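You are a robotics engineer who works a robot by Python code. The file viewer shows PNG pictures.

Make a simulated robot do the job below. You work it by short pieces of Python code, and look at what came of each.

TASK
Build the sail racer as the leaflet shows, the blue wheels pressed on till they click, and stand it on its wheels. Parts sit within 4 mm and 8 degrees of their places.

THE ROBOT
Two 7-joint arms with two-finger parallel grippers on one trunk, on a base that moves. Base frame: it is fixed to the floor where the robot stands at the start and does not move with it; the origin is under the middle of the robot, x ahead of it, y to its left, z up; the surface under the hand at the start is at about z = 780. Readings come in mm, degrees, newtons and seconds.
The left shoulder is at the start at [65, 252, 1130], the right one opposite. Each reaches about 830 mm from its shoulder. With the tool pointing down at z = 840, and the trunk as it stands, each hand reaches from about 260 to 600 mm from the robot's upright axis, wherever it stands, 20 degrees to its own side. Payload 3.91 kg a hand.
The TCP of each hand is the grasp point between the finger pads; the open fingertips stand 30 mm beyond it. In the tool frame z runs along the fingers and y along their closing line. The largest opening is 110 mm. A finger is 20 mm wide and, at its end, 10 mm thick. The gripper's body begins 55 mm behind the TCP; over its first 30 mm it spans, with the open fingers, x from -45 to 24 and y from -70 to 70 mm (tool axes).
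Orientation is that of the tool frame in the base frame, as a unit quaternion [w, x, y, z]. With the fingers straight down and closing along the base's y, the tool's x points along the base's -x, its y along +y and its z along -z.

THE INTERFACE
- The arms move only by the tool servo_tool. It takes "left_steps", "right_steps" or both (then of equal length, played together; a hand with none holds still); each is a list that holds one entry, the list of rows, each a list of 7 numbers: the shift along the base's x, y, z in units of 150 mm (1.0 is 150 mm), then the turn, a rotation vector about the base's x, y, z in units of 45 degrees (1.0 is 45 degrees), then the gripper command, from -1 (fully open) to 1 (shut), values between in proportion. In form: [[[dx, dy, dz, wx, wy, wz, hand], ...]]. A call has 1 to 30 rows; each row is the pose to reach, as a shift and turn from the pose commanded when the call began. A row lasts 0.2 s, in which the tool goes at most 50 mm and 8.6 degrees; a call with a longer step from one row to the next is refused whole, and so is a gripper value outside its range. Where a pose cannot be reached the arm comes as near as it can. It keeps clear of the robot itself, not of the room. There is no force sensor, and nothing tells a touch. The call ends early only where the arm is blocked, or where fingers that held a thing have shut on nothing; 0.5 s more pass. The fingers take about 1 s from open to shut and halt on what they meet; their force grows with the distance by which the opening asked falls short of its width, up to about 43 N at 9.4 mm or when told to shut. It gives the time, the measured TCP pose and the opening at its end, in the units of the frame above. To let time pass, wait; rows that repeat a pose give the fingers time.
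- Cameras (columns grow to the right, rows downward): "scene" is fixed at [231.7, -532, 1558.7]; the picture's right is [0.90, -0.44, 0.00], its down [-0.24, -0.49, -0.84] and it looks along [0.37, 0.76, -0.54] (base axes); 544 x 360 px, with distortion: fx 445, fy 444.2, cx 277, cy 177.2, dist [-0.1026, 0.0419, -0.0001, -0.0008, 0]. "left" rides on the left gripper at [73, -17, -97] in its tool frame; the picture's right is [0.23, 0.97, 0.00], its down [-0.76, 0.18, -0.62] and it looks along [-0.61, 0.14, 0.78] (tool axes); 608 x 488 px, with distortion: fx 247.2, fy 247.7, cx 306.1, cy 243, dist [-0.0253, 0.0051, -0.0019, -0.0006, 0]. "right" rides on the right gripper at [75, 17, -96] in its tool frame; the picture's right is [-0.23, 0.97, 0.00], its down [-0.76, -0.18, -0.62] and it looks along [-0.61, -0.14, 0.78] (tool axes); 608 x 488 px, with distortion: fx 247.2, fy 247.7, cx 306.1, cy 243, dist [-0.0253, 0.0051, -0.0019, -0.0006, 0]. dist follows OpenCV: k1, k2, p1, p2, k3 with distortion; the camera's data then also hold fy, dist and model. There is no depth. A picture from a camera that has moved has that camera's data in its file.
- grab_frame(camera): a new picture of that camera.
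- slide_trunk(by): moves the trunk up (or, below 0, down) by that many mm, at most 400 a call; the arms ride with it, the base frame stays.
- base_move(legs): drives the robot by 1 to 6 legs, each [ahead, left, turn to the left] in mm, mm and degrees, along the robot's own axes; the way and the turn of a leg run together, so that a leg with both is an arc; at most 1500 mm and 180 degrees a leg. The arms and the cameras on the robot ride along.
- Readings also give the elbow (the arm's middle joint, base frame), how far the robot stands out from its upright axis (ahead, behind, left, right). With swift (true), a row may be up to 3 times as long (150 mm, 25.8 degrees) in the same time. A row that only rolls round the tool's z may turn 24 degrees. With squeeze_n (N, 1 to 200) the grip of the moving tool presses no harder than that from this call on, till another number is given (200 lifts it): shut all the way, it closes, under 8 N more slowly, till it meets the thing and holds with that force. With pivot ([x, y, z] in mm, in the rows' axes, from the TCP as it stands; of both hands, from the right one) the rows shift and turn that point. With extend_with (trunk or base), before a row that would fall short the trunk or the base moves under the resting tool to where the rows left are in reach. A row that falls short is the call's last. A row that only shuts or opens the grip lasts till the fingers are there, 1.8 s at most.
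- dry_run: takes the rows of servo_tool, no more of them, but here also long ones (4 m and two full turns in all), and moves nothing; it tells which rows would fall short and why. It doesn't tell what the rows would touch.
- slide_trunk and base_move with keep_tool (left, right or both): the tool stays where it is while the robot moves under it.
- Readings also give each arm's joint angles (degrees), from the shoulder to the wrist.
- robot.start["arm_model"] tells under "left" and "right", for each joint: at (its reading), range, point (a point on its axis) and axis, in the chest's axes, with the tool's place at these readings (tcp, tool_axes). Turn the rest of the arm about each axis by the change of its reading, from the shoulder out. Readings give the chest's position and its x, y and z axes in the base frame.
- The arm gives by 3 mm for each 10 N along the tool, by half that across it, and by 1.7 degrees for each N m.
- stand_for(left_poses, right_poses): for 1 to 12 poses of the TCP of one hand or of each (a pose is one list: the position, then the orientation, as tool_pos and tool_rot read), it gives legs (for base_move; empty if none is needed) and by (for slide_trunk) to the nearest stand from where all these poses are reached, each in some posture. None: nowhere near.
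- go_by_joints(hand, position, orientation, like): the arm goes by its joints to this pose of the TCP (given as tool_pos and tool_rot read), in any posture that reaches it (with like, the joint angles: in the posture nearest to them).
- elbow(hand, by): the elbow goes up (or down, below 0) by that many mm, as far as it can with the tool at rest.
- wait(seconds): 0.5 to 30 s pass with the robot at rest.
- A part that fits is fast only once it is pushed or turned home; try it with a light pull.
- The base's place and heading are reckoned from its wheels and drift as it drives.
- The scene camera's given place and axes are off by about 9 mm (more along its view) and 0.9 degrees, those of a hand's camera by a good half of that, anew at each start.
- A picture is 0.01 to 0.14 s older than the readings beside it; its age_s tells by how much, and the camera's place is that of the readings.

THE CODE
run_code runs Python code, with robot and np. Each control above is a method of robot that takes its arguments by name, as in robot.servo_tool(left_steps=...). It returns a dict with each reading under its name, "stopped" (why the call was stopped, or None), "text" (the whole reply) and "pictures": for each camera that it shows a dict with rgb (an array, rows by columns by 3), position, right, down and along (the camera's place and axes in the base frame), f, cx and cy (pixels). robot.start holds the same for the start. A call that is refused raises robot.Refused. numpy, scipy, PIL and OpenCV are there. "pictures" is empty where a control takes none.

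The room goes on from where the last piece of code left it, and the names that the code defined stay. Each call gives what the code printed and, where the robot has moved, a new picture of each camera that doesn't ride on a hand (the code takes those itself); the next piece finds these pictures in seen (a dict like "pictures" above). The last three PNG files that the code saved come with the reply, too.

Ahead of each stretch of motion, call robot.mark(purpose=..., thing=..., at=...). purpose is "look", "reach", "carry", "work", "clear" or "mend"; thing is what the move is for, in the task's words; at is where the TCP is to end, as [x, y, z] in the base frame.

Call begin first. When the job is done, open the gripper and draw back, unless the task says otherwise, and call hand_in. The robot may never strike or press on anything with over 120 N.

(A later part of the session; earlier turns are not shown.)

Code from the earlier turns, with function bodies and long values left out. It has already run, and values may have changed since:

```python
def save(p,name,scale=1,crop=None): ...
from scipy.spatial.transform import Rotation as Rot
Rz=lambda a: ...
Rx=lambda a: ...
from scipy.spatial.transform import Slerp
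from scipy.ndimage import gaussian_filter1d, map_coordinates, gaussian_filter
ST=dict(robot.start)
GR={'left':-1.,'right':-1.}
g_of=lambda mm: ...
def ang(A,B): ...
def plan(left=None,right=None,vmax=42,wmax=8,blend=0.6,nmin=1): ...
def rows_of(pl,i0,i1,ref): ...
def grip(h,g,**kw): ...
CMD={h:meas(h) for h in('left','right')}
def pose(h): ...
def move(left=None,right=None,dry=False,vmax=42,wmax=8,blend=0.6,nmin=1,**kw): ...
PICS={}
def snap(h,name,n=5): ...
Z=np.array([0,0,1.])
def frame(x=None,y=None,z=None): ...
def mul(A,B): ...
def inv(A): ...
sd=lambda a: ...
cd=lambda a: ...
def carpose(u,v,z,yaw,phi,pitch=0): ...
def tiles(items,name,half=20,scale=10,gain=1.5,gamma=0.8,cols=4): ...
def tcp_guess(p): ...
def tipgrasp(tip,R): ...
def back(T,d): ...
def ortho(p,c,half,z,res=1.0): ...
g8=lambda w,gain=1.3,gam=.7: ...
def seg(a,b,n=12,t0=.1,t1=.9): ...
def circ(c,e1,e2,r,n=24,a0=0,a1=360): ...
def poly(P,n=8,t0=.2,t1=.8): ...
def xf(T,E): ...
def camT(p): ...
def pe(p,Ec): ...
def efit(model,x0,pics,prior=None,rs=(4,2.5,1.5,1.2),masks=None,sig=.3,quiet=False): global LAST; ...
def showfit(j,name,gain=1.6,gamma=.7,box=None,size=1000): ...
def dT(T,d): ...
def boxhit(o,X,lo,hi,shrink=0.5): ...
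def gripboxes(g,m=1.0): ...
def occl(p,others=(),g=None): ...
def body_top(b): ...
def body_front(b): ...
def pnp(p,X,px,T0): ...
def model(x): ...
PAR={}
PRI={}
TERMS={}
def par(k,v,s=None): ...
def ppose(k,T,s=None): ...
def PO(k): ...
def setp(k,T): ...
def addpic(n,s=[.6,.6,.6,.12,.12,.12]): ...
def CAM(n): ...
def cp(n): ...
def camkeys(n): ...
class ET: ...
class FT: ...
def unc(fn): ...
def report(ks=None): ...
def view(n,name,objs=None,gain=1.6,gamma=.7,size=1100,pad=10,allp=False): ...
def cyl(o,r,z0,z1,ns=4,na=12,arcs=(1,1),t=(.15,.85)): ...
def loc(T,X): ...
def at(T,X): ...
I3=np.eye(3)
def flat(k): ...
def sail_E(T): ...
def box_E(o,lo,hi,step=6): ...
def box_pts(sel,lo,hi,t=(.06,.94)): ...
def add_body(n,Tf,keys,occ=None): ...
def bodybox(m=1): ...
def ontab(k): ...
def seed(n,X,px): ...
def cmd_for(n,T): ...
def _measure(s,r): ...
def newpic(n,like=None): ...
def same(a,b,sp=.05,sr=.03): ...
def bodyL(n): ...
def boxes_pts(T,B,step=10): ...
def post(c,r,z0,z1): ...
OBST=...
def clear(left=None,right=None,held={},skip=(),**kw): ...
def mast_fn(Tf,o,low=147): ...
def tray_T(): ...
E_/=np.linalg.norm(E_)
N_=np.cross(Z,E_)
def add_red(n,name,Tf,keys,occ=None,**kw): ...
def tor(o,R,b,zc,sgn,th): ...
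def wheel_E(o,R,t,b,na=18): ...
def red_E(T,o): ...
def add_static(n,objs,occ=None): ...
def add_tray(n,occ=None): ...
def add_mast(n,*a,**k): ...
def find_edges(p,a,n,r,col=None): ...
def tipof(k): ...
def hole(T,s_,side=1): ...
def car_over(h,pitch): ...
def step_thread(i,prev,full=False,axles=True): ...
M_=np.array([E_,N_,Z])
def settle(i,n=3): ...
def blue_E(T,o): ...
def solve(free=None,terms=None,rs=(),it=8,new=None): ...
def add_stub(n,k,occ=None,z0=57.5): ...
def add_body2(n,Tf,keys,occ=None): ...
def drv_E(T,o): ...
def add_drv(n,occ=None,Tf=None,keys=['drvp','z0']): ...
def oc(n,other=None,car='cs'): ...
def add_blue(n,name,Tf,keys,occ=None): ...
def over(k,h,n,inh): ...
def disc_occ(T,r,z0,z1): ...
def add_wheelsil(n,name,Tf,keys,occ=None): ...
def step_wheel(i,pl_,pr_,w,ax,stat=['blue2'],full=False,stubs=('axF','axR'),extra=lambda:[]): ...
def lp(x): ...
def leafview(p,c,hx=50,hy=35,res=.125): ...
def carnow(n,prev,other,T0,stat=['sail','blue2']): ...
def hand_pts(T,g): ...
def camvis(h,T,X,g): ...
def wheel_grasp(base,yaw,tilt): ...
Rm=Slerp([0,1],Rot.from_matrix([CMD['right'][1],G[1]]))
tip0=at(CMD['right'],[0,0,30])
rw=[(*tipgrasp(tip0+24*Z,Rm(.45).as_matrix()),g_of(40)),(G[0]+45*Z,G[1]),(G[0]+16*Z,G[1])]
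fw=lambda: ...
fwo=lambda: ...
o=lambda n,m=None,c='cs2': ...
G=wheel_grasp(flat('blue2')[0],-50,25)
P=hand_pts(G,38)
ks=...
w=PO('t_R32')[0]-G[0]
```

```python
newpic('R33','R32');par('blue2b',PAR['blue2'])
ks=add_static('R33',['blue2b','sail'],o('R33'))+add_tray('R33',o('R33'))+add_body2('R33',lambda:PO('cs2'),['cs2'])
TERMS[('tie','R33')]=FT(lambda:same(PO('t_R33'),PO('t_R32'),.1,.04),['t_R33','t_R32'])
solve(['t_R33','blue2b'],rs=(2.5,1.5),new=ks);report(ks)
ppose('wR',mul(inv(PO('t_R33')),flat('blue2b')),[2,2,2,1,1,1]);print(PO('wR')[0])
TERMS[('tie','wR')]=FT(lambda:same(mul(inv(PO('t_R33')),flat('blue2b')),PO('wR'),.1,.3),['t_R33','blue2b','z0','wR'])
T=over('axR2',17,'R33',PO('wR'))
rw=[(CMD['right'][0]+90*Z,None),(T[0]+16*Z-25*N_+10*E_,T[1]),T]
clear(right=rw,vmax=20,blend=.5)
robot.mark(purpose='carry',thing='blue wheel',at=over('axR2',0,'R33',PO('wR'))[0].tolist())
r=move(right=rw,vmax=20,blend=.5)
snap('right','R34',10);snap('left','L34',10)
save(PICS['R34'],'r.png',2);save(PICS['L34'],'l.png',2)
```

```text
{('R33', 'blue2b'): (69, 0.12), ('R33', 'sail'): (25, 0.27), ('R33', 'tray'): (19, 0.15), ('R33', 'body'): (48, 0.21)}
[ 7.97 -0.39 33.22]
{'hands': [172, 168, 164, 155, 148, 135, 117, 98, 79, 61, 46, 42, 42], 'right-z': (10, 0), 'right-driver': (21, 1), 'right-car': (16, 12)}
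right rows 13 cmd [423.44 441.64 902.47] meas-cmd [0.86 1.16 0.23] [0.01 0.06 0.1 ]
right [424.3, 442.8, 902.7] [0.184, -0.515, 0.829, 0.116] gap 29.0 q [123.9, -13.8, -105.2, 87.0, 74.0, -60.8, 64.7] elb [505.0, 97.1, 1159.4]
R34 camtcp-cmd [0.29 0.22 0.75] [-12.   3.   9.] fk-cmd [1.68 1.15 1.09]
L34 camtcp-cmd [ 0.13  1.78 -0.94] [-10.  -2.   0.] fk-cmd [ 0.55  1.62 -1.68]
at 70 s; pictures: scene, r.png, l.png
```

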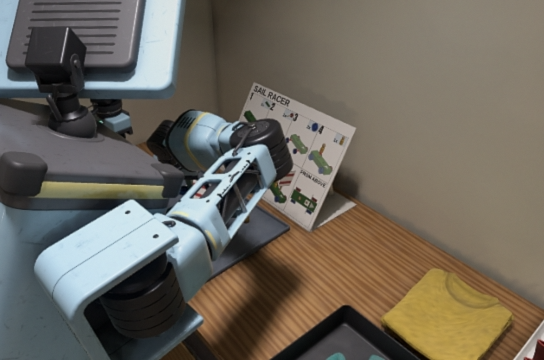

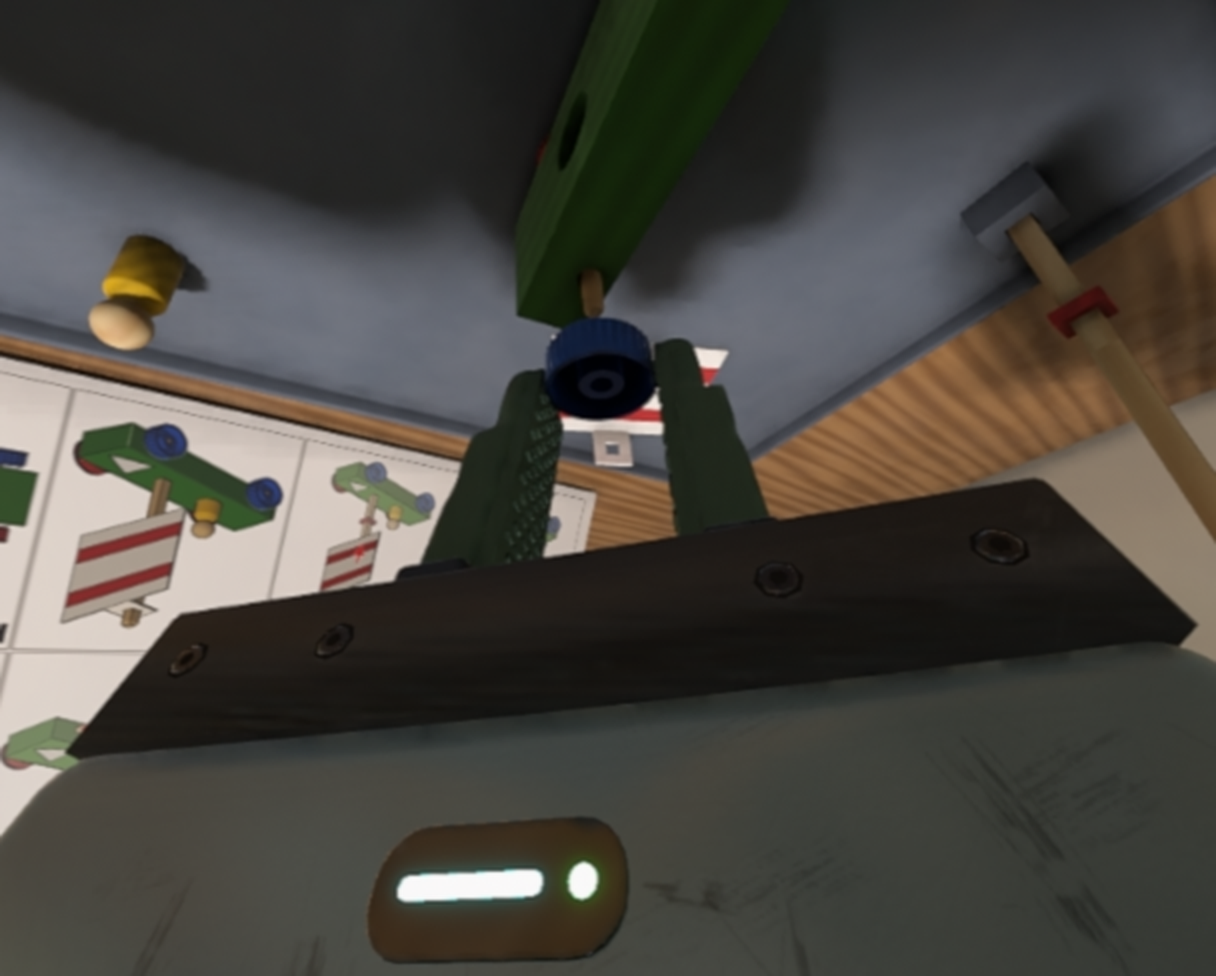

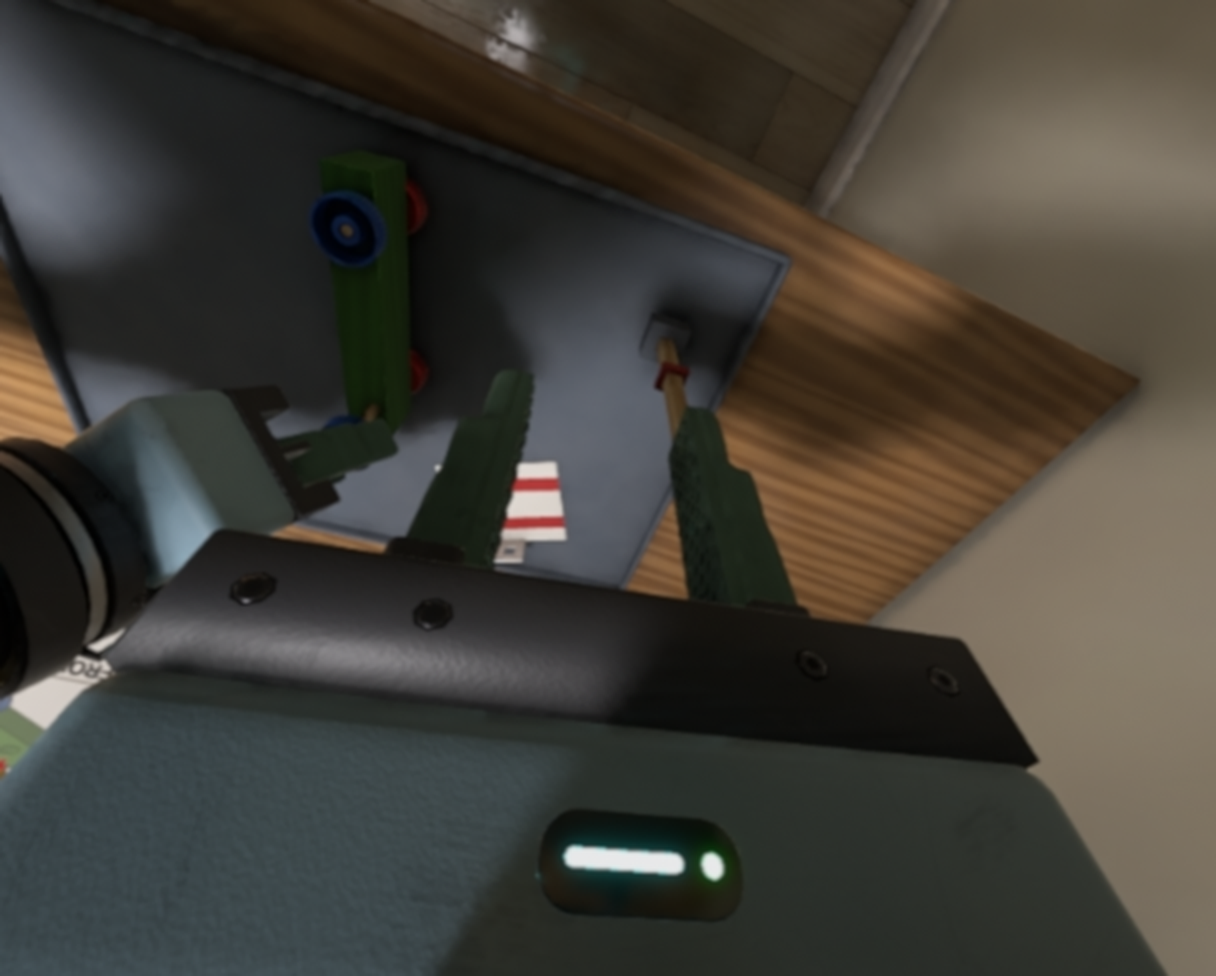

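```python
def step_wheel2(i,pr_,stub=True,full=False):
    n='R%d'%i;newpic(n,'R%d'%pr_);W=lambda:mul(PO('t_'+n),PO('wR'));wo=lambda:disc_occ(W(),15.3,-.7,13.4)+fwo();o1=lambda:oc(n,None,'cs2')()+wo()
    ks=add_static(n,['sail'],o1)+add_tray(n,o1)+add_mast(n,o1)+add_drv(n)+add_body2(n,lambda:PO('cs2'),['cs2'],wo)
    solve(['t_'+n],rs=(5,3,2,1.5),new=ks)
    if stub:ks+=add_stub(n,'axR2',wo);TERMS[ks[-1]].col=[2,-2,0]
    ks+=add_blue(n,'w',W,['wR'])
    solve(['t_'+n,'wR','axR2'],rs=(2,1.3),new=ks)
    if full:solve(rs=(1.3,),new=ks)
    report(ks)
    print('wheel-tip',*unc(lambda:M_@(W()[0]-tipof('axR2'))),'tilt',np.degrees(M_[:2]@W()[1][:,2]),'act-cmd',M_@(PO('t_'+n)[0]-CMD['right'][0]),PAR['t_'+n],PO('wR')[0])
TERMS[('L30','axR2')].col=[2,-2,0];TERMS[('L30','axR2')].m=None
TERMS[('R31','axR2')].occ=None
_occl=occl
def occl(p,others=(),g=None):
    if p.get('noself'):
        return lambda E,a:np.ones(len(E))
    return _occl(p,others,g)
PICS['R31']['noself']=True;TERMS[('R31','axR2')].measure(2);PICS['R31']['noself']=False
for k in [k for k in TERMS if k[1]=='drv' and k[0] in('R31','R32','L22')]:TERMS.pop(k)
step_wheel2(34,33,full=True)
print(M_@(hole(PO('cs2'),-1,-1)-tipof('axR2')),PAR['drv'],PAR['drvp'],PAR['he_right'],PAR['mastp'])
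view('R34','a.png',objs=['w','axR2'],gain=2.5,size=1000);view('R34','b.png',size=1500);view('R31','c.png',objs=['axR2','body'],size=900)
```

```text
{('R34', 'sail'): (13, 0.2), ('R34', 'tray'): (52, 0.17), ('R34', 'mast'): (90, 0.15), ('R34', 'drv'): (46, 0.2), ('R34', 'body'): (106, 0.14), ('R34', 'axR2'): (24, 0.56), ('R34', 'w'): (54, 0.14)}
wheel-tip [ 0.32  0.14 15.7 ] [0.16 0.12 0.15] tilt [-0.08 -0.1 ] act-cmd [0.31 0.08 0.85] [-0.32 -0.49  0.37 -0.08  0.05 -0.04] [ 8.02 -0.34 32.86]
[  0.71   0.07 -13.93] [ 8.72 29.    8.39 36.73] [569.32 361.69] [-11.71   0.74  -0.82   0.59  -0.47   0.04] [-0.28  0.24  2.59 -0.04  0.1  -1.74]
a.png px = (262,131)+uv/12
b.png px = (0,0)+uv/2
c.png px = (441,67)+uv/4
at 70 s; pictures: a.png, b.png, c.png
```

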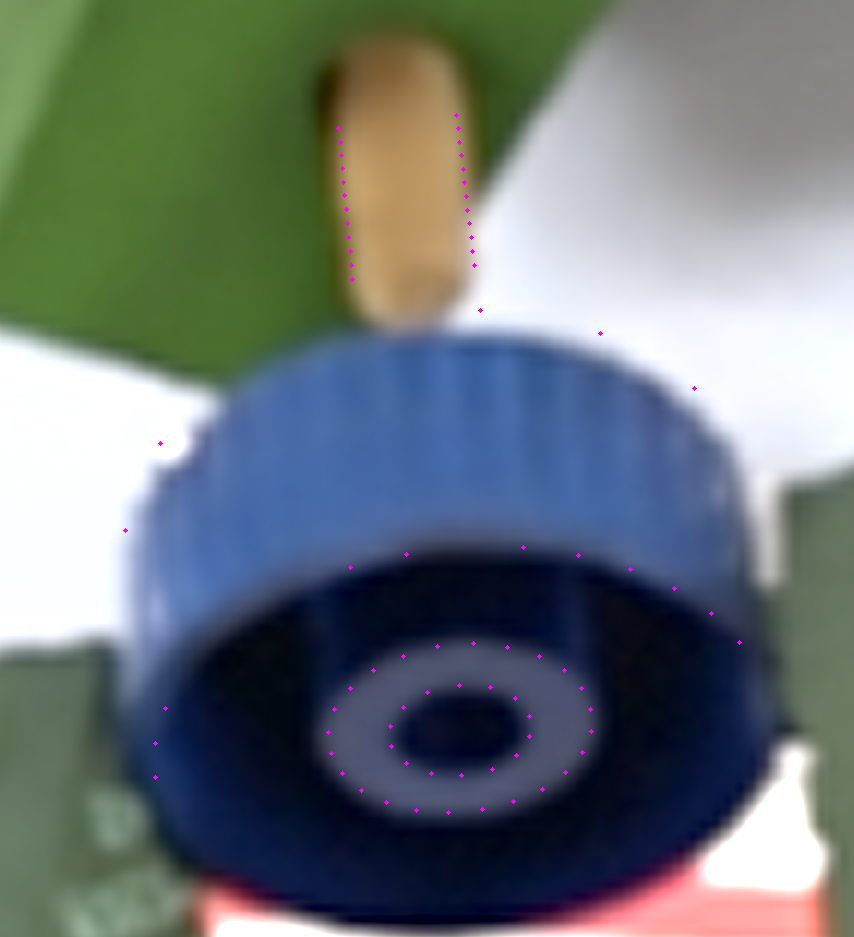

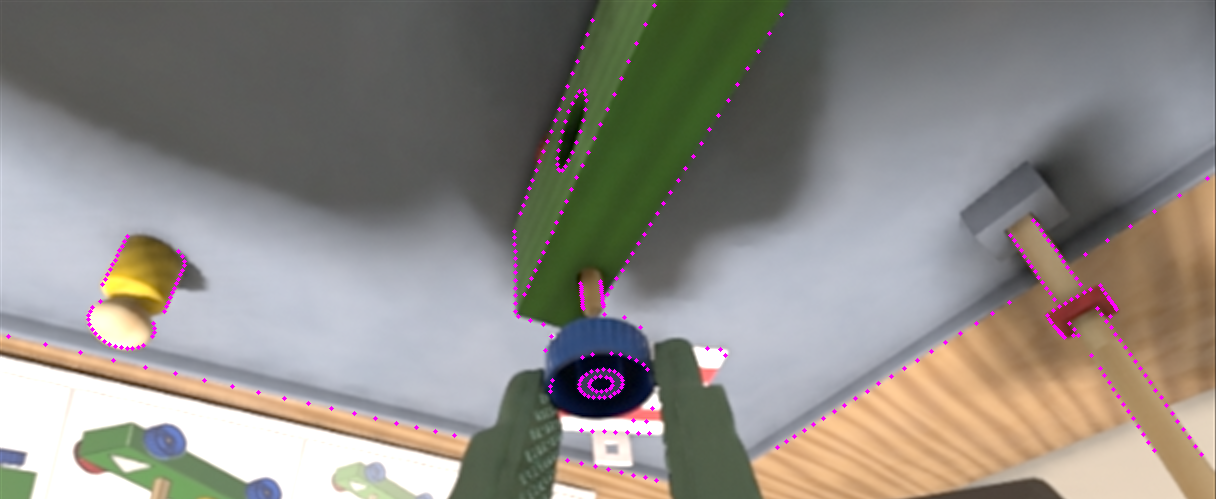

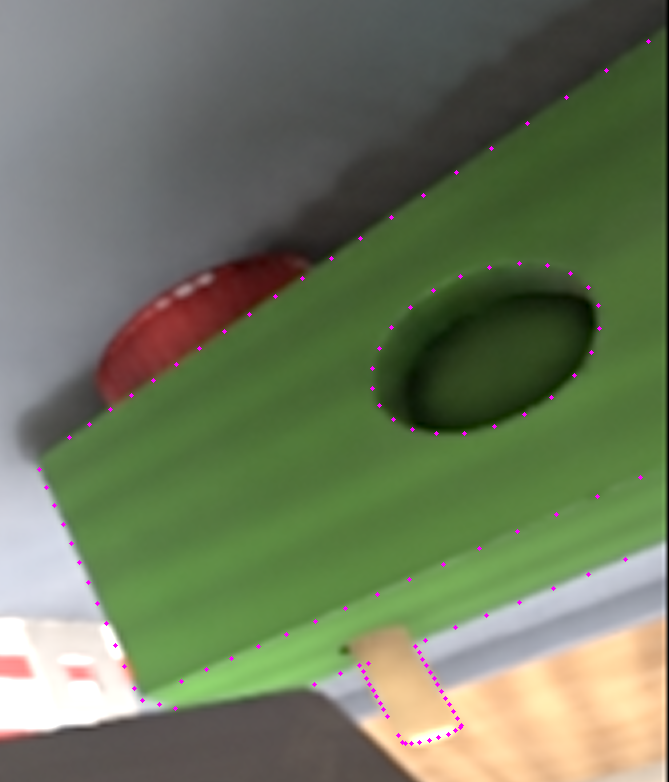

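```python
r=move(right=[(CMD['right'][0]-.32*E_-.14*N_-14.2*Z,None)],vmax=4)
snap('right','R35',10);step_wheel2(35,34)
```

```text
right rows 6 cmd [423.21 441.38 888.27] meas-cmd [ 2.99 -0.08  1.53] [0.01 0.06 0.1 ]
right [426.2, 441.3, 889.8] [0.184, -0.515, 0.829, 0.116] gap 29.0 q [122.4, -14.0, -106.3, 86.6, 72.6, -60.1, 65.1] elb [503.3, 98.3, 1149.1]
R35 camtcp-cmd [1.04 1.11 1.58] [-12. -10.   4.] fk-cmd [1.99 0.84 1.34]
{('R35', 'sail'): (19, 0.17), ('R35', 'tray'): (48, 0.2), ('R35', 'mast'): (82, 0.17), ('R35', 'drv'): (54, 0.24), ('R35', 'body'): (107, 0.13), ('R35', 'w'): (58, 0.17)}
wheel-tip [ 0.52 -0.13  2.45] [0.09 0.1  0.09] tilt [-0.16 -0.18] act-cmd [ 0.83 -0.07  1.79] [-1.22 -0.25  0.23 -0.08  0.16 -0.  ] [ 7.98 -0.34 32.85]
at 72 s; pictures: scene
```

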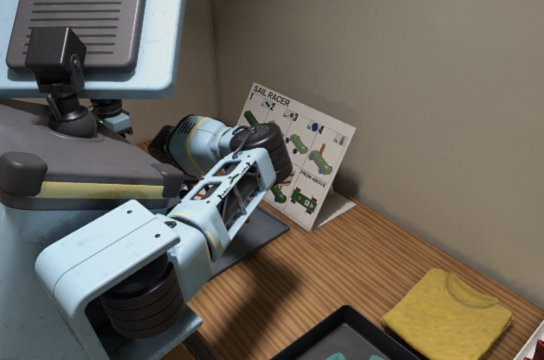

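```python
robot.mark(purpose='work',thing='blue wheel',at=(CMD['right'][0]-12*Z).tolist())
p0=CMD['right'][0]-.4*E_+.1*N_
r=move(right=[(p0-.8*Z,None),(p0-5.2*Z,None)],vmax=1.5,blend=.1)
snap('right','R36',10);step_wheel2(36,35,stub=False)
```

```text
right rows 6 cmd [422.8  441.31 883.07] meas-cmd [ 1.5  -1.01  0.73] [0.01 0.06 0.1 ]
right [424.3, 440.3, 883.8] [0.184, -0.515, 0.829, 0.116] gap 29.0 q [121.8, -14.1, -106.8, 86.5, 71.9, -59.8, 65.4] elb [505.9, 99.6, 1147.4]
R36 camtcp-cmd [ 1.42 -1.7   1.01] [-19.  -3.   2.] fk-cmd [2.14 0.52 0.68]
{('R36', 'sail'): (21, 0.18), ('R36', 'tray'): (48, 0.21), ('R36', 'mast'): (76, 0.19), ('R36', 'drv'): (54, 0.25), ('R36', 'body'): (107, 0.14), ('R36', 'w'): (54, 0.13)}
wheel-tip [-0.01 -0.41 -3.66] [0.09 0.09 0.09] tilt [-0.22 -0.17] act-cmd [ 0.71 -0.44  0.87] [-0.63  1.25  0.01 -0.1   0.14  0.  ] [ 7.97 -0.35 32.85]
at 73 s; pictures: scene
```

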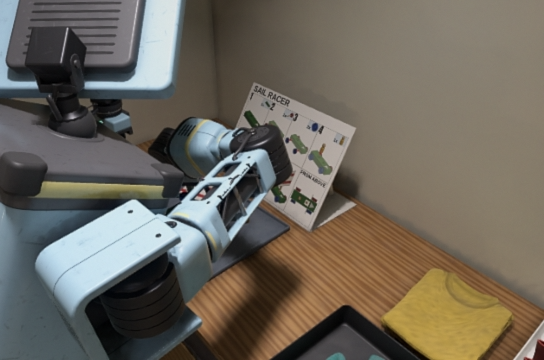

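```python
fwd=Rz(-50)@N_;p0=CMD['right'][0]+.3*N_;pN=p0-5.7*Z
r=move(right=[(pN,None),(pN-8.3*Z+1.2*fwd,None)],vmax=2.5,blend=.2)
snap('right','R37',10);step_wheel2(37,36,stub=False)
tiles([(PICS[n],(300,186)) for n in('R35','R36','R37')],'a.png',half=30,scale=9,gain=2.5,gamma=.7,cols=3)
```

```text
right rows 8 cmd [423.21 442.66 869.07] meas-cmd [ 0.29 -0.46  9.13] [ 0.05 -0.18 -0.04]
right [423.5, 442.2, 878.2] [0.186, -0.514, 0.829, 0.115] gap 29.0 q [121.4, -14.7, -107.9, 85.7, 71.5, -58.8, 65.7] elb [504.2, 99.2, 1141.9]
R37 camtcp-cmd [-0.84 -0.9   8.08] [  3. -14.   6.] fk-cmd [ 0.67 -1.05 10.44]
{('R37', 'sail'): (22, 0.1), ('R37', 'tray'): (46, 0.18), ('R37', 'mast'): (72, 0.21), ('R37', 'drv'): (53, 0.2), ('R37', 'body'): (104, 0.14), ('R37', 'w'): (57, 0.18)}
wheel-tip [ 0.11  0.3  -9.36] [0.09 0.09 0.09] tilt [-0.51 -0.33] act-cmd [-0.2  -0.86  9.14] [ 0.44 -0.19  0.54 -0.08  0.16  0.14] [ 7.95 -0.35 32.85]
tile 0 (270, 156)
tile 1 (270, 156)
tile 2 (270, 156)
at 75 s; pictures: scene, a.png
```

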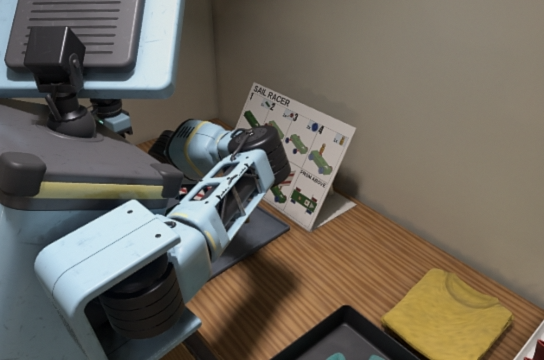

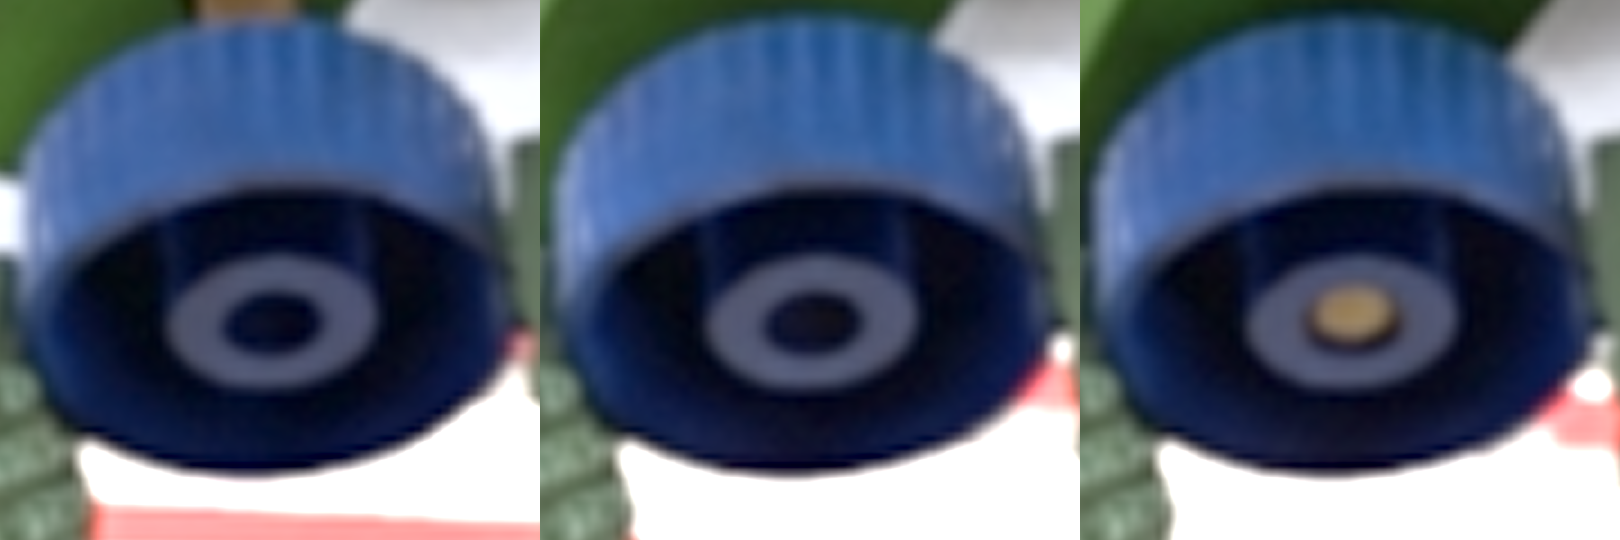

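```python
r=move(right=[(pN,None),(pN+4*Z,None)],vmax=4,blend=.2)
snap('right','R38',10);snap('left','L38',10)
tiles([(PICS[n],(300,170)) for n in('R36','R37','R38')],'a.png',half=45,scale=6,gain=2.5,gamma=.7,cols=3)
T0=dT(PO('cs2'),np.r_[0,0,2,-2*N_]);k=carnow('R38','R36',None,T0,stat=['sail'])
print(M_@(hole(PO(k),1)-hole(PO('cs2'),1)),M_@(hole(PO(k),-1)-hole(PO('cs2'),-1)),M_@(PO('t_R38')[0]-PO('t_R37')[0]))
```

```text
right rows 5 cmd [422.68 441.58 881.37] meas-cmd [1.52 0.22 0.23] [-0.08  0.04 -0.07]
right [424.2, 441.8, 881.6] [0.184, -0.514, 0.83, 0.115] gap 29.0 q [121.7, -14.3, -107.4, 86.2, 71.8, -59.3, 65.6] elb [502.9, 100.5, 1146.8]
R38 camtcp-cmd [ 1.72 -0.8   0.21] [-14.  -5.   4.] fk-cmd [ 2.35 -0.9   0.31]
L38 camtcp-cmd [ 0.17  1.78 -0.71] [-11.  -5.   1.] fk-cmd [ 0.06  0.25 -0.55]
tile 0 (255, 125)
tile 1 (255, 125)
tile 2 (255, 125)
{('R38', 'sail'): (25, 0.14), ('R38', 'tray'): (48, 0.18), ('R38', 'mast'): (73, 0.18), ('R38', 'body'): (110, 0.1)}
front [-0.14  0.03  0.31] rear [-0.13 -0.56 -0.18]
[0.64 0.03 0.51] [ 0.61 -0.56  3.64] [ 0.31 -0.67  3.4 ]
at 76 s; pictures: scene, a.png
```

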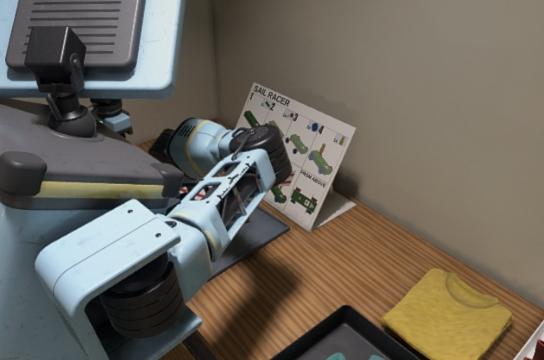

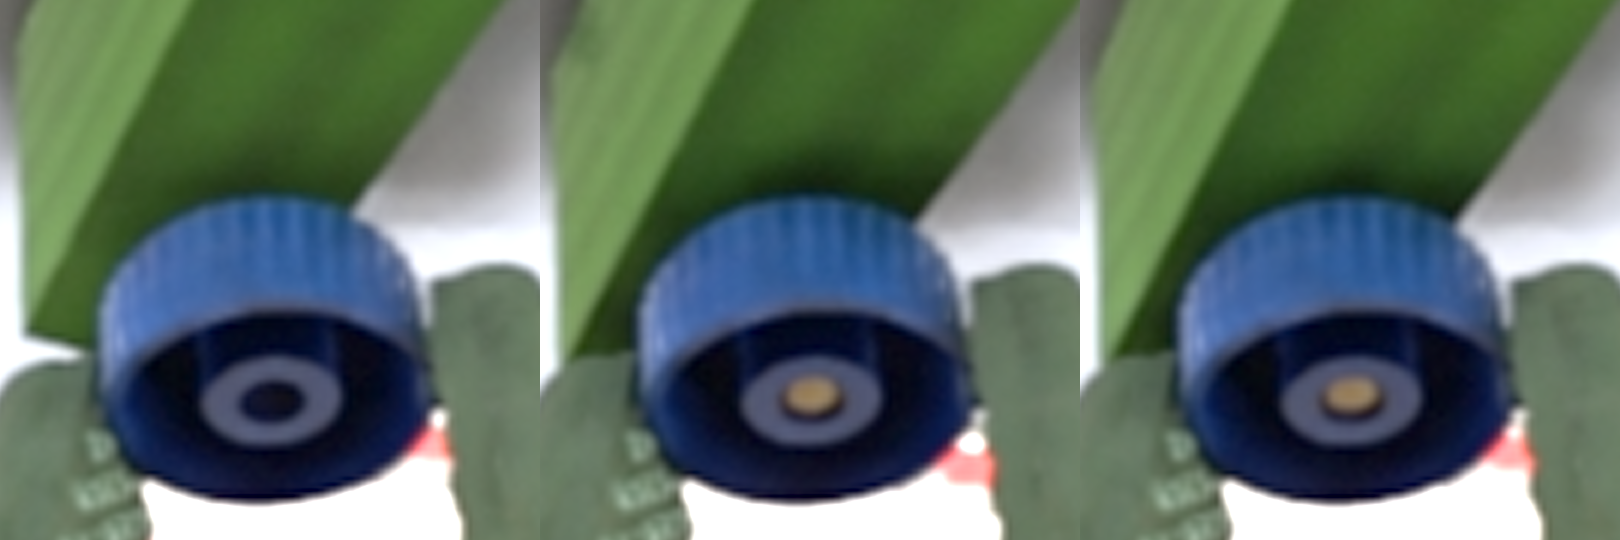

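```python
r=move(right=[(pN+.3*Z,None)],vmax=2.5)
robot.mark(purpose='clear',thing='blue wheel',at=(CMD['right'][0]+35*Z).tolist())
grip('right',g_of(44))
OBST['car']=np.vstack([OBST['car'],post(PAR['axR2'],14,845,858)])
GLc=tipgrasp([-9,-1,0],frame(x=np.array([1,0,0]),z=[sd(15),cd(15),0]))
GRc=tipgrasp([17,0,-5],frame(x=np.array([1,0,0]),z=[-sd(15),0,-cd(15)]))
CH=carpose(505,200,950,-72,-50)
TR=back(mul(CH,GRc),50);TLg=cmd_for('L20',mul(PO('cs2'),GLc))
rw=[(CMD['right'][0]+32*Z-10*fwd,None),(*TR,g_of(64))]
lw=[(CMD['left'][0]-15*N_,None),(TLg[0]+105*Z+25*N_,TLg[1],g_of(46)),(TLg[0]+55*Z,TLg[1])]
clear(left=lw,right=rw,vmax=20,wmax=7,blend=.5);d=move(left=lw,right=rw,dry=True,vmax=20,wmax=7)
```

```text
right rows 3 cmd [422.68 441.58 877.67] meas-cmd [1.52 0.12 2.53] [ 0.02  0.1  -0.05]
right [424.2, 441.7, 880.2] [0.184, -0.514, 0.83, 0.116] gap 29.0 q [121.4, -14.5, -107.5, 86.0, 71.6, -59.2, 65.6] elb [502.1, 99.9, 1144.4]
right [424.6, 441.5, 880.1] [0.184, -0.514, 0.83, 0.116] gap 44.5 q [121.4, -14.4, -107.5, 86.0, 71.6, -59.1, 65.6] elb [502.1, 99.9, 1144.4]
{'hands': [37, 30, 15, 13, 15, 15, 23, 36, 36, 28, 39, 50, 56], 'left-mast': (32, 0), 'left-car': (28, 12), 'right-car': (2, 0)}
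dry 13 every row is in reach
at 77 s; pictures: scene
```

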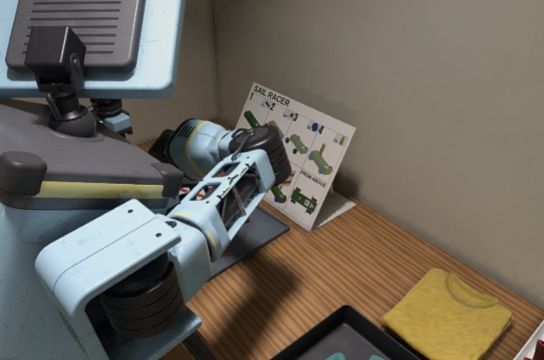

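```python
def dense(h,wps,vmax,wmax,blend,start=None):
    p0,R0_=start if start else pose(h)
    P=[p0];Rs=[R0_];G=[GR[h]];D=[0]
    for w in wps:
        P.append(np.array(w[0],float) if w[0] is not None else P[-1]);Rs.append(w[1] if w[1] is not None else Rs[-1]);G.append(w[2] if len(w)>2 and w[2] is not None else G[-1]);D.append(w[3] if len(w)>3 else 0)
    T=[0]
    for i in range(1,len(P)): T.append(T[-1]+max(np.linalg.norm(P[i]-P[i-1])/vmax,ang(Rs[i],Rs[i-1])/wmax,abs(G[i]-G[i-1])/0.35,0.05,D[i]))
    t=np.linspace(0,T[-1],400);P=np.array(P)
    X=np.stack([np.interp(t,T,P[:,k]) for k in range(3)],1)
    Q=Slerp(T,Rot.from_matrix(Rs))(t).as_quat()
    for i in range(1,len(Q)):
        if Q[i]@Q[i-1]<0:Q[i]*=-1
    if len(P)>2 and blend>0:
        def sm(A):
            B=np.vstack([2*A[0]-A[:0:-1],A,2*A[-1]-A[-2::-1]]);return gaussian_filter1d(B,blend/T[-1]*400,axis=0)[399:799]
        X=sm(X);Q=sm(Q)
    return T[-1],X,Q,np.interp(t,T,G)
lw=[(None,None,None,4.5),(TLg[0]+125*Z+25*N_,TLg[1],g_of(46)),(TLg[0]+55*Z,TLg[1])]
rw=[(CMD['right'][0]+30*Z-12*fwd,None),(*TR,g_of(64)),(None,None,None,4)]
clear(left=lw,right=rw,vmax=22,wmax=7,blend=.5)
robot.mark(purpose='reach',thing='car',at=TLg[0].tolist())
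r=move(left=lw,right=rw,vmax=22,wmax=7,blend=.5)
snap('right','R39',8);snap('left','L39',10)
save(PICS['R39'],'r.png',1.5);save(PICS['L39'],'l.png',1.5)
```

```text
{'hands': [44, 46, 48, 65, 81, 89, 94, 101, 91, 84, 79, 71, 64, 60, 57, 56], 'left-mast': (29, 5), 'left-car': (28, 15), 'right-car': (2, 0)}
left rows 16 cmd [397.18 430.17 904.53] meas-cmd [ 0.72 -0.27 -0.43] [ 0.17 -0.26 -0.19]
right rows 16 cmd [431.85 261.46 996.46] meas-cmd [1.95 0.34 1.44] [-0.03  0.    0.02]
left [397.9, 429.9, 904.1] [-0.129, -0.203, 0.97, -0.026] gap 46.7 q [-37.3, 139.1, 50.7, 117.8, 113.4, -67.9, 65.3] elb [238.7, 633.5, 1228.2]
right [433.8, 261.8, 997.9] [-0.008, -0.207, 0.876, 0.435] gap 63.9 q [114.3, 35.4, -89.5, 130.9, 73.7, -40.5, 95.2] elb [573.1, -171.1, 1114.9]
R39 camtcp-cmd [1.5  1.99 2.89] [-10.  -5.  13.] fk-cmd [ 0.78 -0.    2.63]
L39 camtcp-cmd [ 1.18  0.7  -0.82] [ 17. -20.  14.] fk-cmd [-0.16 -1.28  0.05]
at 81 s; pictures: scene, r.png, l.png
```

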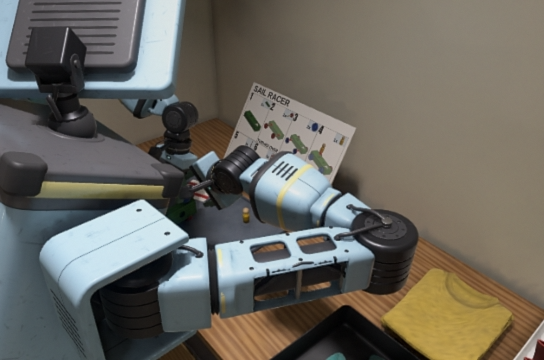

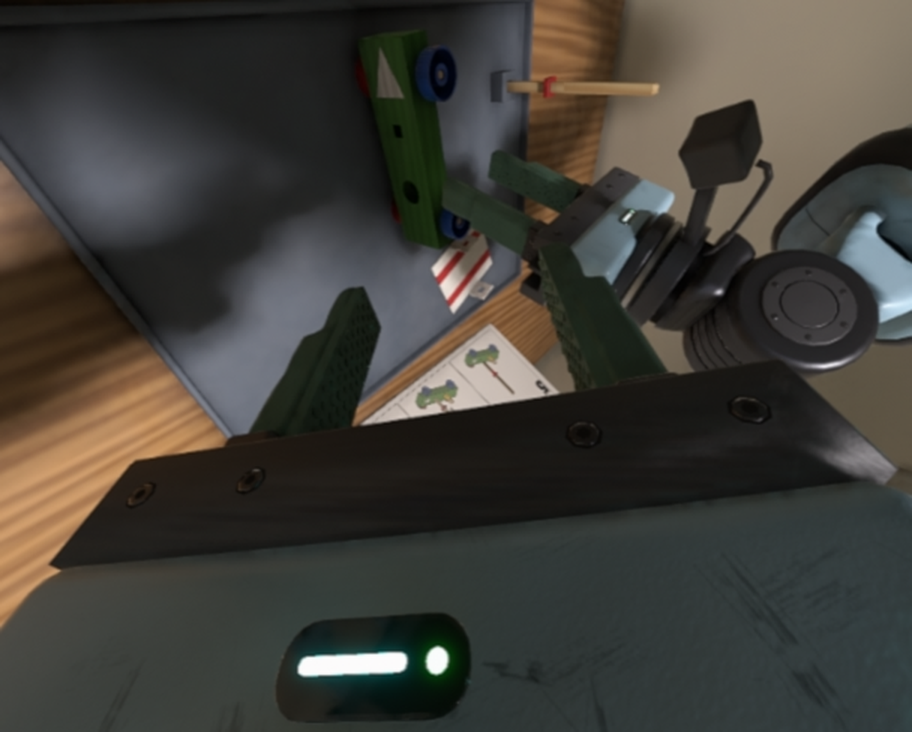

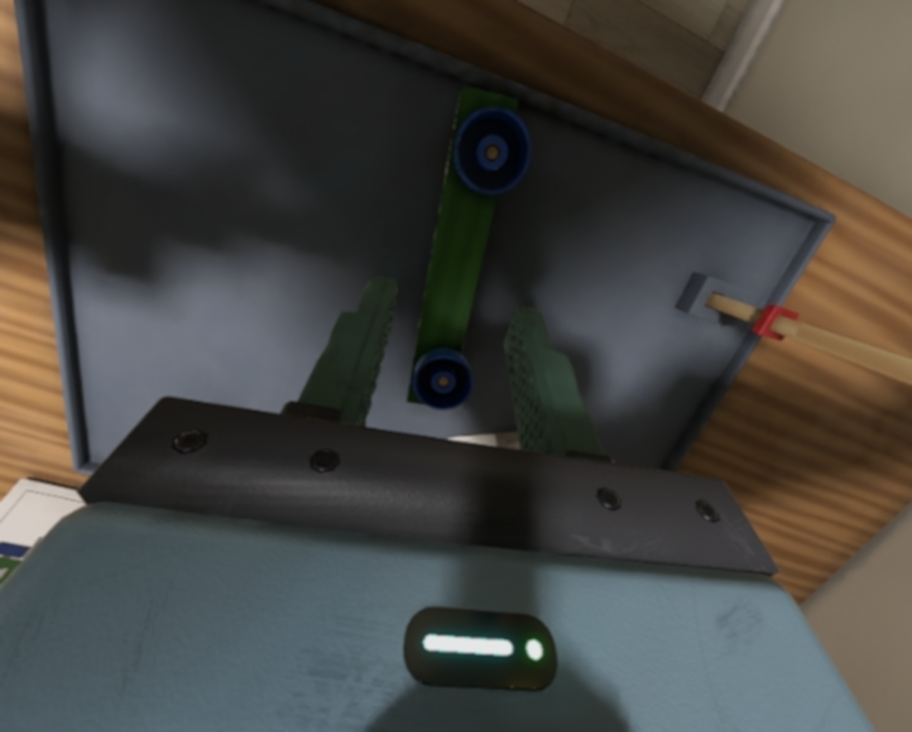

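```python
def wheels_occ(T):
    L=[]
    for s_ in(1,-1):
        for y0,y1 in((21.5,39.5),(-39.5,-21.5)):
            L+=disc_occ((at(T,[s_*51.8,0,-4.1]),T[1]@Rx(-90)),16,y0,y1)
    return L
CARB=[([-75,-22,-12],[75,22,12]),([37,-38,-19],[67,38,11]),([-67,-38,-19],[-37,38,11])]
def occ_all(n,car,other=None,more=lambda:[]): return (lambda:oc(n,other,car)()+wheels_occ(PO(car))+more()),(lambda:oc(n,other,None)()+wheels_occ(PO(car))+more())
def fit_scene(names,car,prev={},stat=['sail'],mast=True,more=lambda:[],rs=(5,3,2,1.5)):
    for n in names:newpic(n,prev.get(n))
    ks=[];ts=['t_'+n for n in names]
    for n in names:
        ot=[m for m in names if m!=n];o1,o2=occ_all(n,car,ot[0] if ot else None,more)
        ks+=add_static(n,stat,o1)+add_tray(n,o1)+(add_mast(n,o1) if mast else [])
    solve(ts,rs=(4,2.5,1.5),new=ks)
    for n in names:
        ot=[m for m in names if m!=n];o1,o2=occ_all(n,car,ot[0] if ot else None,more);ks+=add_body2(n,lambda:PO(car),[car],o2)
    solve([car],rs=rs,new=ks);solve(ts+[car],rs=(1.5,),new=ks);report(ks);print([PAR[k] for k in ts+[car]]);return ks
ppose('cs3',PO('cs2'),[3,3,1,1,1,2]);fit_scene(['L39','R39'],'cs3')
TLg=cmd_for('L39',mul(PO('cs3'),GLc));print(M_@(TLg[0]-CMD['left'][0]))
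r=move(left=[(TLg[0]+35*Z,TLg[1]),TLg],vmax=12)
snap('left','L40',6);newpic('L40','L39');o1,o2=occ_all('L40','cs3');ks=add_tray('L40',o1)+add_mast('L40')+add_body2('L40',lambda:PO('cs3'),['cs3'],o2);solve(['t_L40'],rs=(4,2.5,1.5),new=ks);report(ks)
G=mul(inv(PO('cs3')),PO('t_L40'));tp=at(G,[0,0,30]);print('left tip in car',tp)
if abs(tp[2])<2 and abs(tp[0]+9)<3:
    grip('left',1)
    OBST.pop('car')
    TL=cmd_for('L40',mul(CH,G));lw=[(CMD['left'][0]+60*Z,None),(TL[0]+40*TR[1][:,2],Slerp([0,1],Rot.from_matrix([CMD['left'][1],TL[1]]))(.85).as_matrix()),TL]
    clear(left=lw,held={'left':(inv(G),CARB)},vmax=22,wmax=7);move(left=lw,dry=True,vmax=22,wmax=7)
```

```text
{('L39', 'sail'): (6, 0.19), ('L39', 'tray'): (69, 0.15), ('L39', 'mast'): (95, 0.13), ('R39', 'sail'): (71, 0.07), ('R39', 'tray'): (42, 0.12), ('R39', 'mast'): (122, 0.26), ('L39', 'body'): (94, 0.26), ('R39', 'body'): (226, 0.13)}
[array([-0.91, -0.29,  0.78,  0.03,  0.  ,  0.07]), array([-0.92, -0.09, -0.06,  0.02,  0.01,  0.12]), array([ 0.03, -0.03, -0.17,  0.77, -0.23, -0.  ])]
[ -0.7   -0.47 -55.79]
left rows 7 cmd [396.74 429.46 848.73] meas-cmd [ 0.66  0.34 -0.53] [-0.03 -0.11  0.01]
left [397.4, 429.8, 848.2] [-0.128, -0.205, 0.97, -0.023] gap 46.7 q [-45.8, 140.1, 50.5, 115.8, 105.8, -64.2, 67.3] elb [254.5, 633.8, 1189.1]
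L40 camtcp-cmd [ 0.63  1.53 -1.48] [ -4. -22.  14.] fk-cmd [-0.52 -0.63 -0.92]
{('L40', 'tray'): (34, 0.35), ('L40', 'mast'): (53, 0.13), ('L40', 'body'): (83, 0.24)}
left tip in car [-8.67  0.96 -1.07]
left [396.6, 429.5, 847.8] [-0.127, -0.205, 0.97, -0.023] gap 22.9 q [-45.7, 140.0, 50.4, 115.9, 105.7, -64.2, 67.4] elb [254.5, 633.8, 1189.1]
{'hands': [69, 61, 56, 54, 52, 48, 45, 46, 48, 49, 36, 28], 'left-z': (8, 0)}
dry 12 every row is in reach
at 84 s; pictures: scene
```

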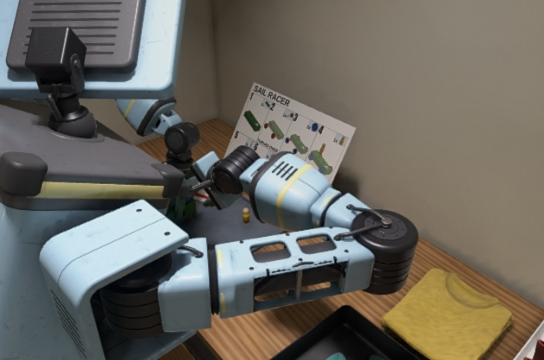

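```python
robot.mark(purpose='carry',thing='car',at=TL[0].tolist())
r=move(left=lw,vmax=22,wmax=7)
snap('right','R41',8);snap('left','L41',10)
ppose('ch',mul(tcp_guess(PICS['L41']),inv(tipgrasp([-8.7,1,0],GLc[1]))),[3,3,3,2,2,2]);fit_scene(['L41','R41'],'ch',{'R41':'R39','L41':'L7'},rs=(6,4,3,2,1.5))
view('R41','a.png',size=1200);save(PICS['L41'],'l.png',1.5)
TRg=cmd_for('R41',mul(PO('ch'),GRc));print(loc(CMD['right'],TRg[0]),ang(TRg[1],CMD['right'][1]))
G=mul(inv(PO('ch')),PO('t_L41'));print(at(G,[0,0,30]))
clear(right=[back(TRg,30),TRg],held={'left':(inv(G),CARB)},vmax=12);move(right=[back(TRg,30),TRg],dry=True,vmax=12)
```

```text
left rows 12 cmd [436.58 352.43 972.6 ] meas-cmd [ 0.12 -0.83  0.1 ] [-0.12  0.05 -0.05]
left [436.7, 351.6, 972.7] [-0.022, -0.225, 0.904, -0.362] gap 22.9 q [-46.0, 125.4, 67.0, 122.7, 125.5, -44.5, 56.7] elb [181.7, 671.5, 1178.8]
R41 camtcp-cmd [1.56 2.08 2.65] [-11.  -3.  14.] fk-cmd [ 0.92 -0.    2.29]
L41 camtcp-cmd [0.05 1.06 0.66] [-24.   1.  12.] fk-cmd [ 0.33 -1.13  0.63]
{('L41', 'tray'): (2, 0.37), ('R41', 'tray'): (23, 0.14), ('R41', 'mast'): (120, 0.29), ('L41', 'body'): (44, 0.14), ('R41', 'body'): (186, 0.12)}
[array([ 0.18, -0.04,  0.05, -0.  ,  0.06,  0.12]), array([-0.82, -0.1 , -0.03, -0.01,  0.05,  0.13]), array([ 1.14, -0.49, -1.29, -0.1 ,  0.1 ,  0.11])]
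a.png px = (225,0)+uv/4
[ 0.46 -1.9  49.41] 0.5050437954186141
[-8.15 -0.61  0.19]
{'hands': [25, 16, 6, 5, 5, 5]}
dry 6 every row is in reach
at 87 s; pictures: scene, a.png, l.png
```

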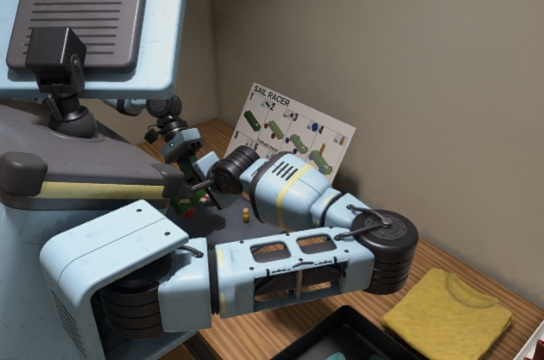

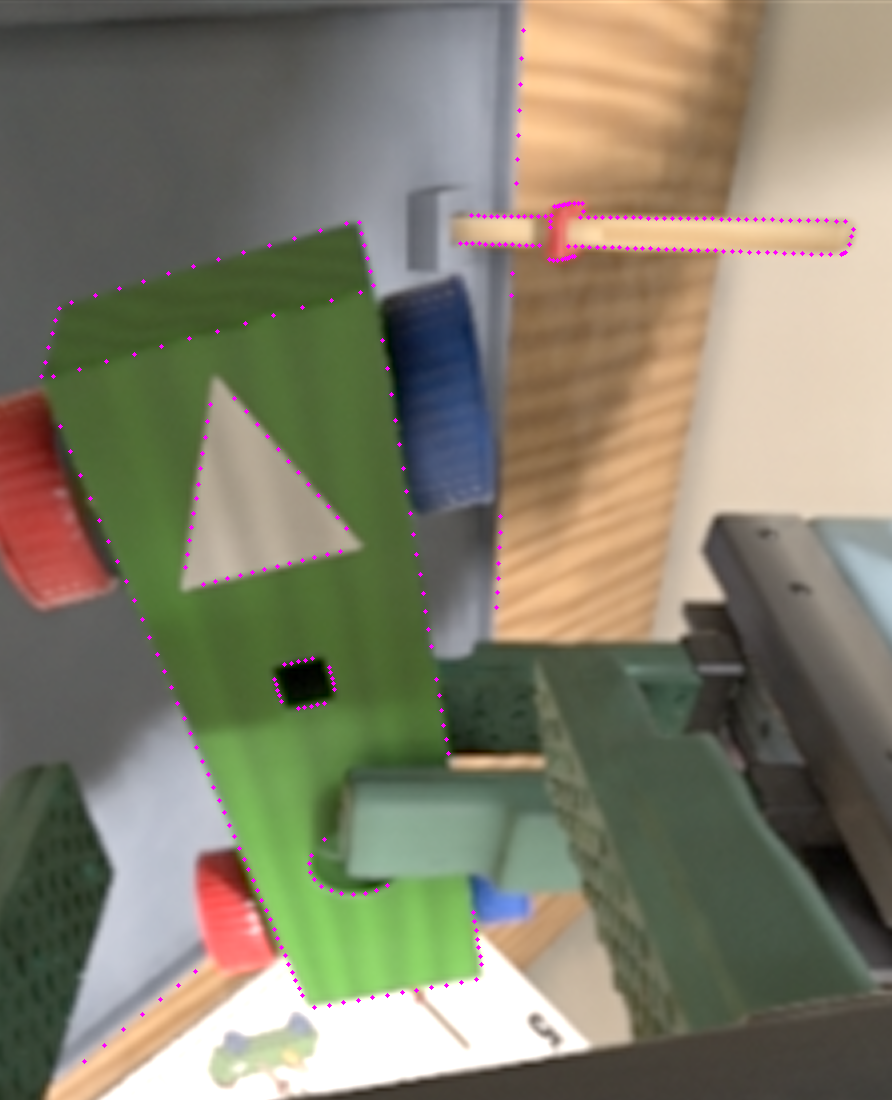

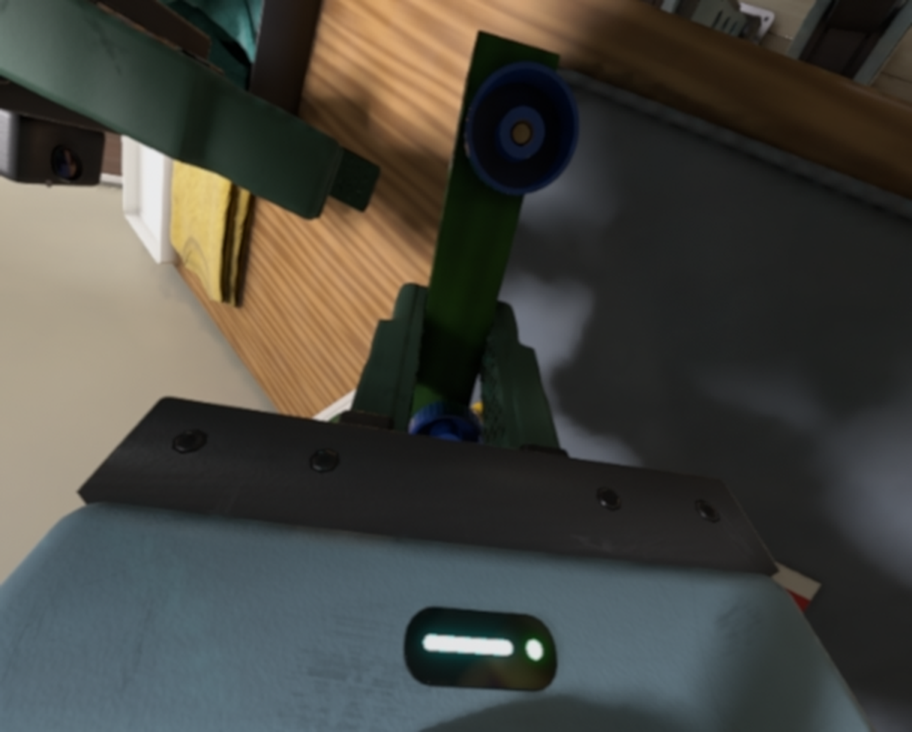

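```python
robot.mark(purpose='reach',thing='car',at=TRg[0].tolist())
r=move(right=[back(TRg,30),TRg],vmax=12)
snap('right','R42',8);snap('left','L42',8)
ppose('ch2',PO('ch'),[3,3,3,2,2,2]);fit_scene(['L42','R42'],'ch2',{'R42':'R41','L42':'L41'})
G=mul(inv(PO('ch2')),PO('t_R42'));tp=at(G,[0,0,30]);print(tp,ang(G[1],GRc[1]))
if abs(tp[1])<1.6 and abs(tp[0]-17)<3 and tp[2]<-2:
    grip('right',1)
    if 41<ST['right_finger_gap']<45.5:
        robot.mark(purpose='clear',thing='car',at=back(CMD['left'],60)[0].tolist())
        grip('left',g_of(46))
        snap('right','R43',8);snap('left','L43',8);save(PICS['L43'],'l.png',1.5);save(PICS['R43'],'r.png',1.5)
```

```text
right rows 6 cmd [422.52 297.8  964.25] meas-cmd [ 1.88 -0.7   1.55] [ 0.18 -0.13 -0.23]
right [424.4, 297.1, 965.8] [-0.007, -0.203, 0.878, 0.434] gap 63.9 q [109.8, 28.4, -91.7, 126.3, 64.4, -40.4, 100.2] elb [578.7, -132.0, 1089.4]
R42 camtcp-cmd [-0.13  0.13  2.46] [ 20. -27. -14.] fk-cmd [ 0.39 -1.67  0.82]
L42 camtcp-cmd [0.06 0.83 0.77] [-22.  -1.   7.] fk-cmd [-0.03 -1.02  0.62]
{('L42', 'tray'): (2, 0.4), ('R42', 'tray'): (27, 0.24), ('R42', 'mast'): (120, 0.31), ('L42', 'body'): (34, 0.12), ('R42', 'body'): (152, 0.17)}
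[array([-0.07,  0.42,  0.11,  0.01,  0.05,  0.14]), array([-0.35,  0.72, -0.74,  0.03,  0.09,  0.14]), array([-0.14,  0.47,  0.17,  0.1 ,  0.12, -0.04])]
[17.74  1.07 -4.81] 0.39543438917097634
right [423.8, 298.1, 965.8] [-0.008, -0.204, 0.877, 0.434] gap 43.7 q [109.9, 28.3, -91.6, 126.1, 64.7, -40.2, 99.8] elb [578.7, -132.0, 1089.4]
left [436.3, 352.5, 974.4] [-0.02, -0.227, 0.903, -0.363] gap 45.8 q [-46.0, 125.3, 66.9, 122.8, 125.5, -44.4, 56.8] elb [183.3, 673.4, 1182.4]
R43 camtcp-cmd [0.57 0.   1.14] [-28.  -0.  -6.] fk-cmd [ 1.16 -0.71  1.08]
L43 camtcp-cmd [-0.07  1.85  0.47] [-20.   7.  30.] fk-cmd [-0.24 -0.97  1.26]
at 90 s; pictures: scene, l.png, r.png
```

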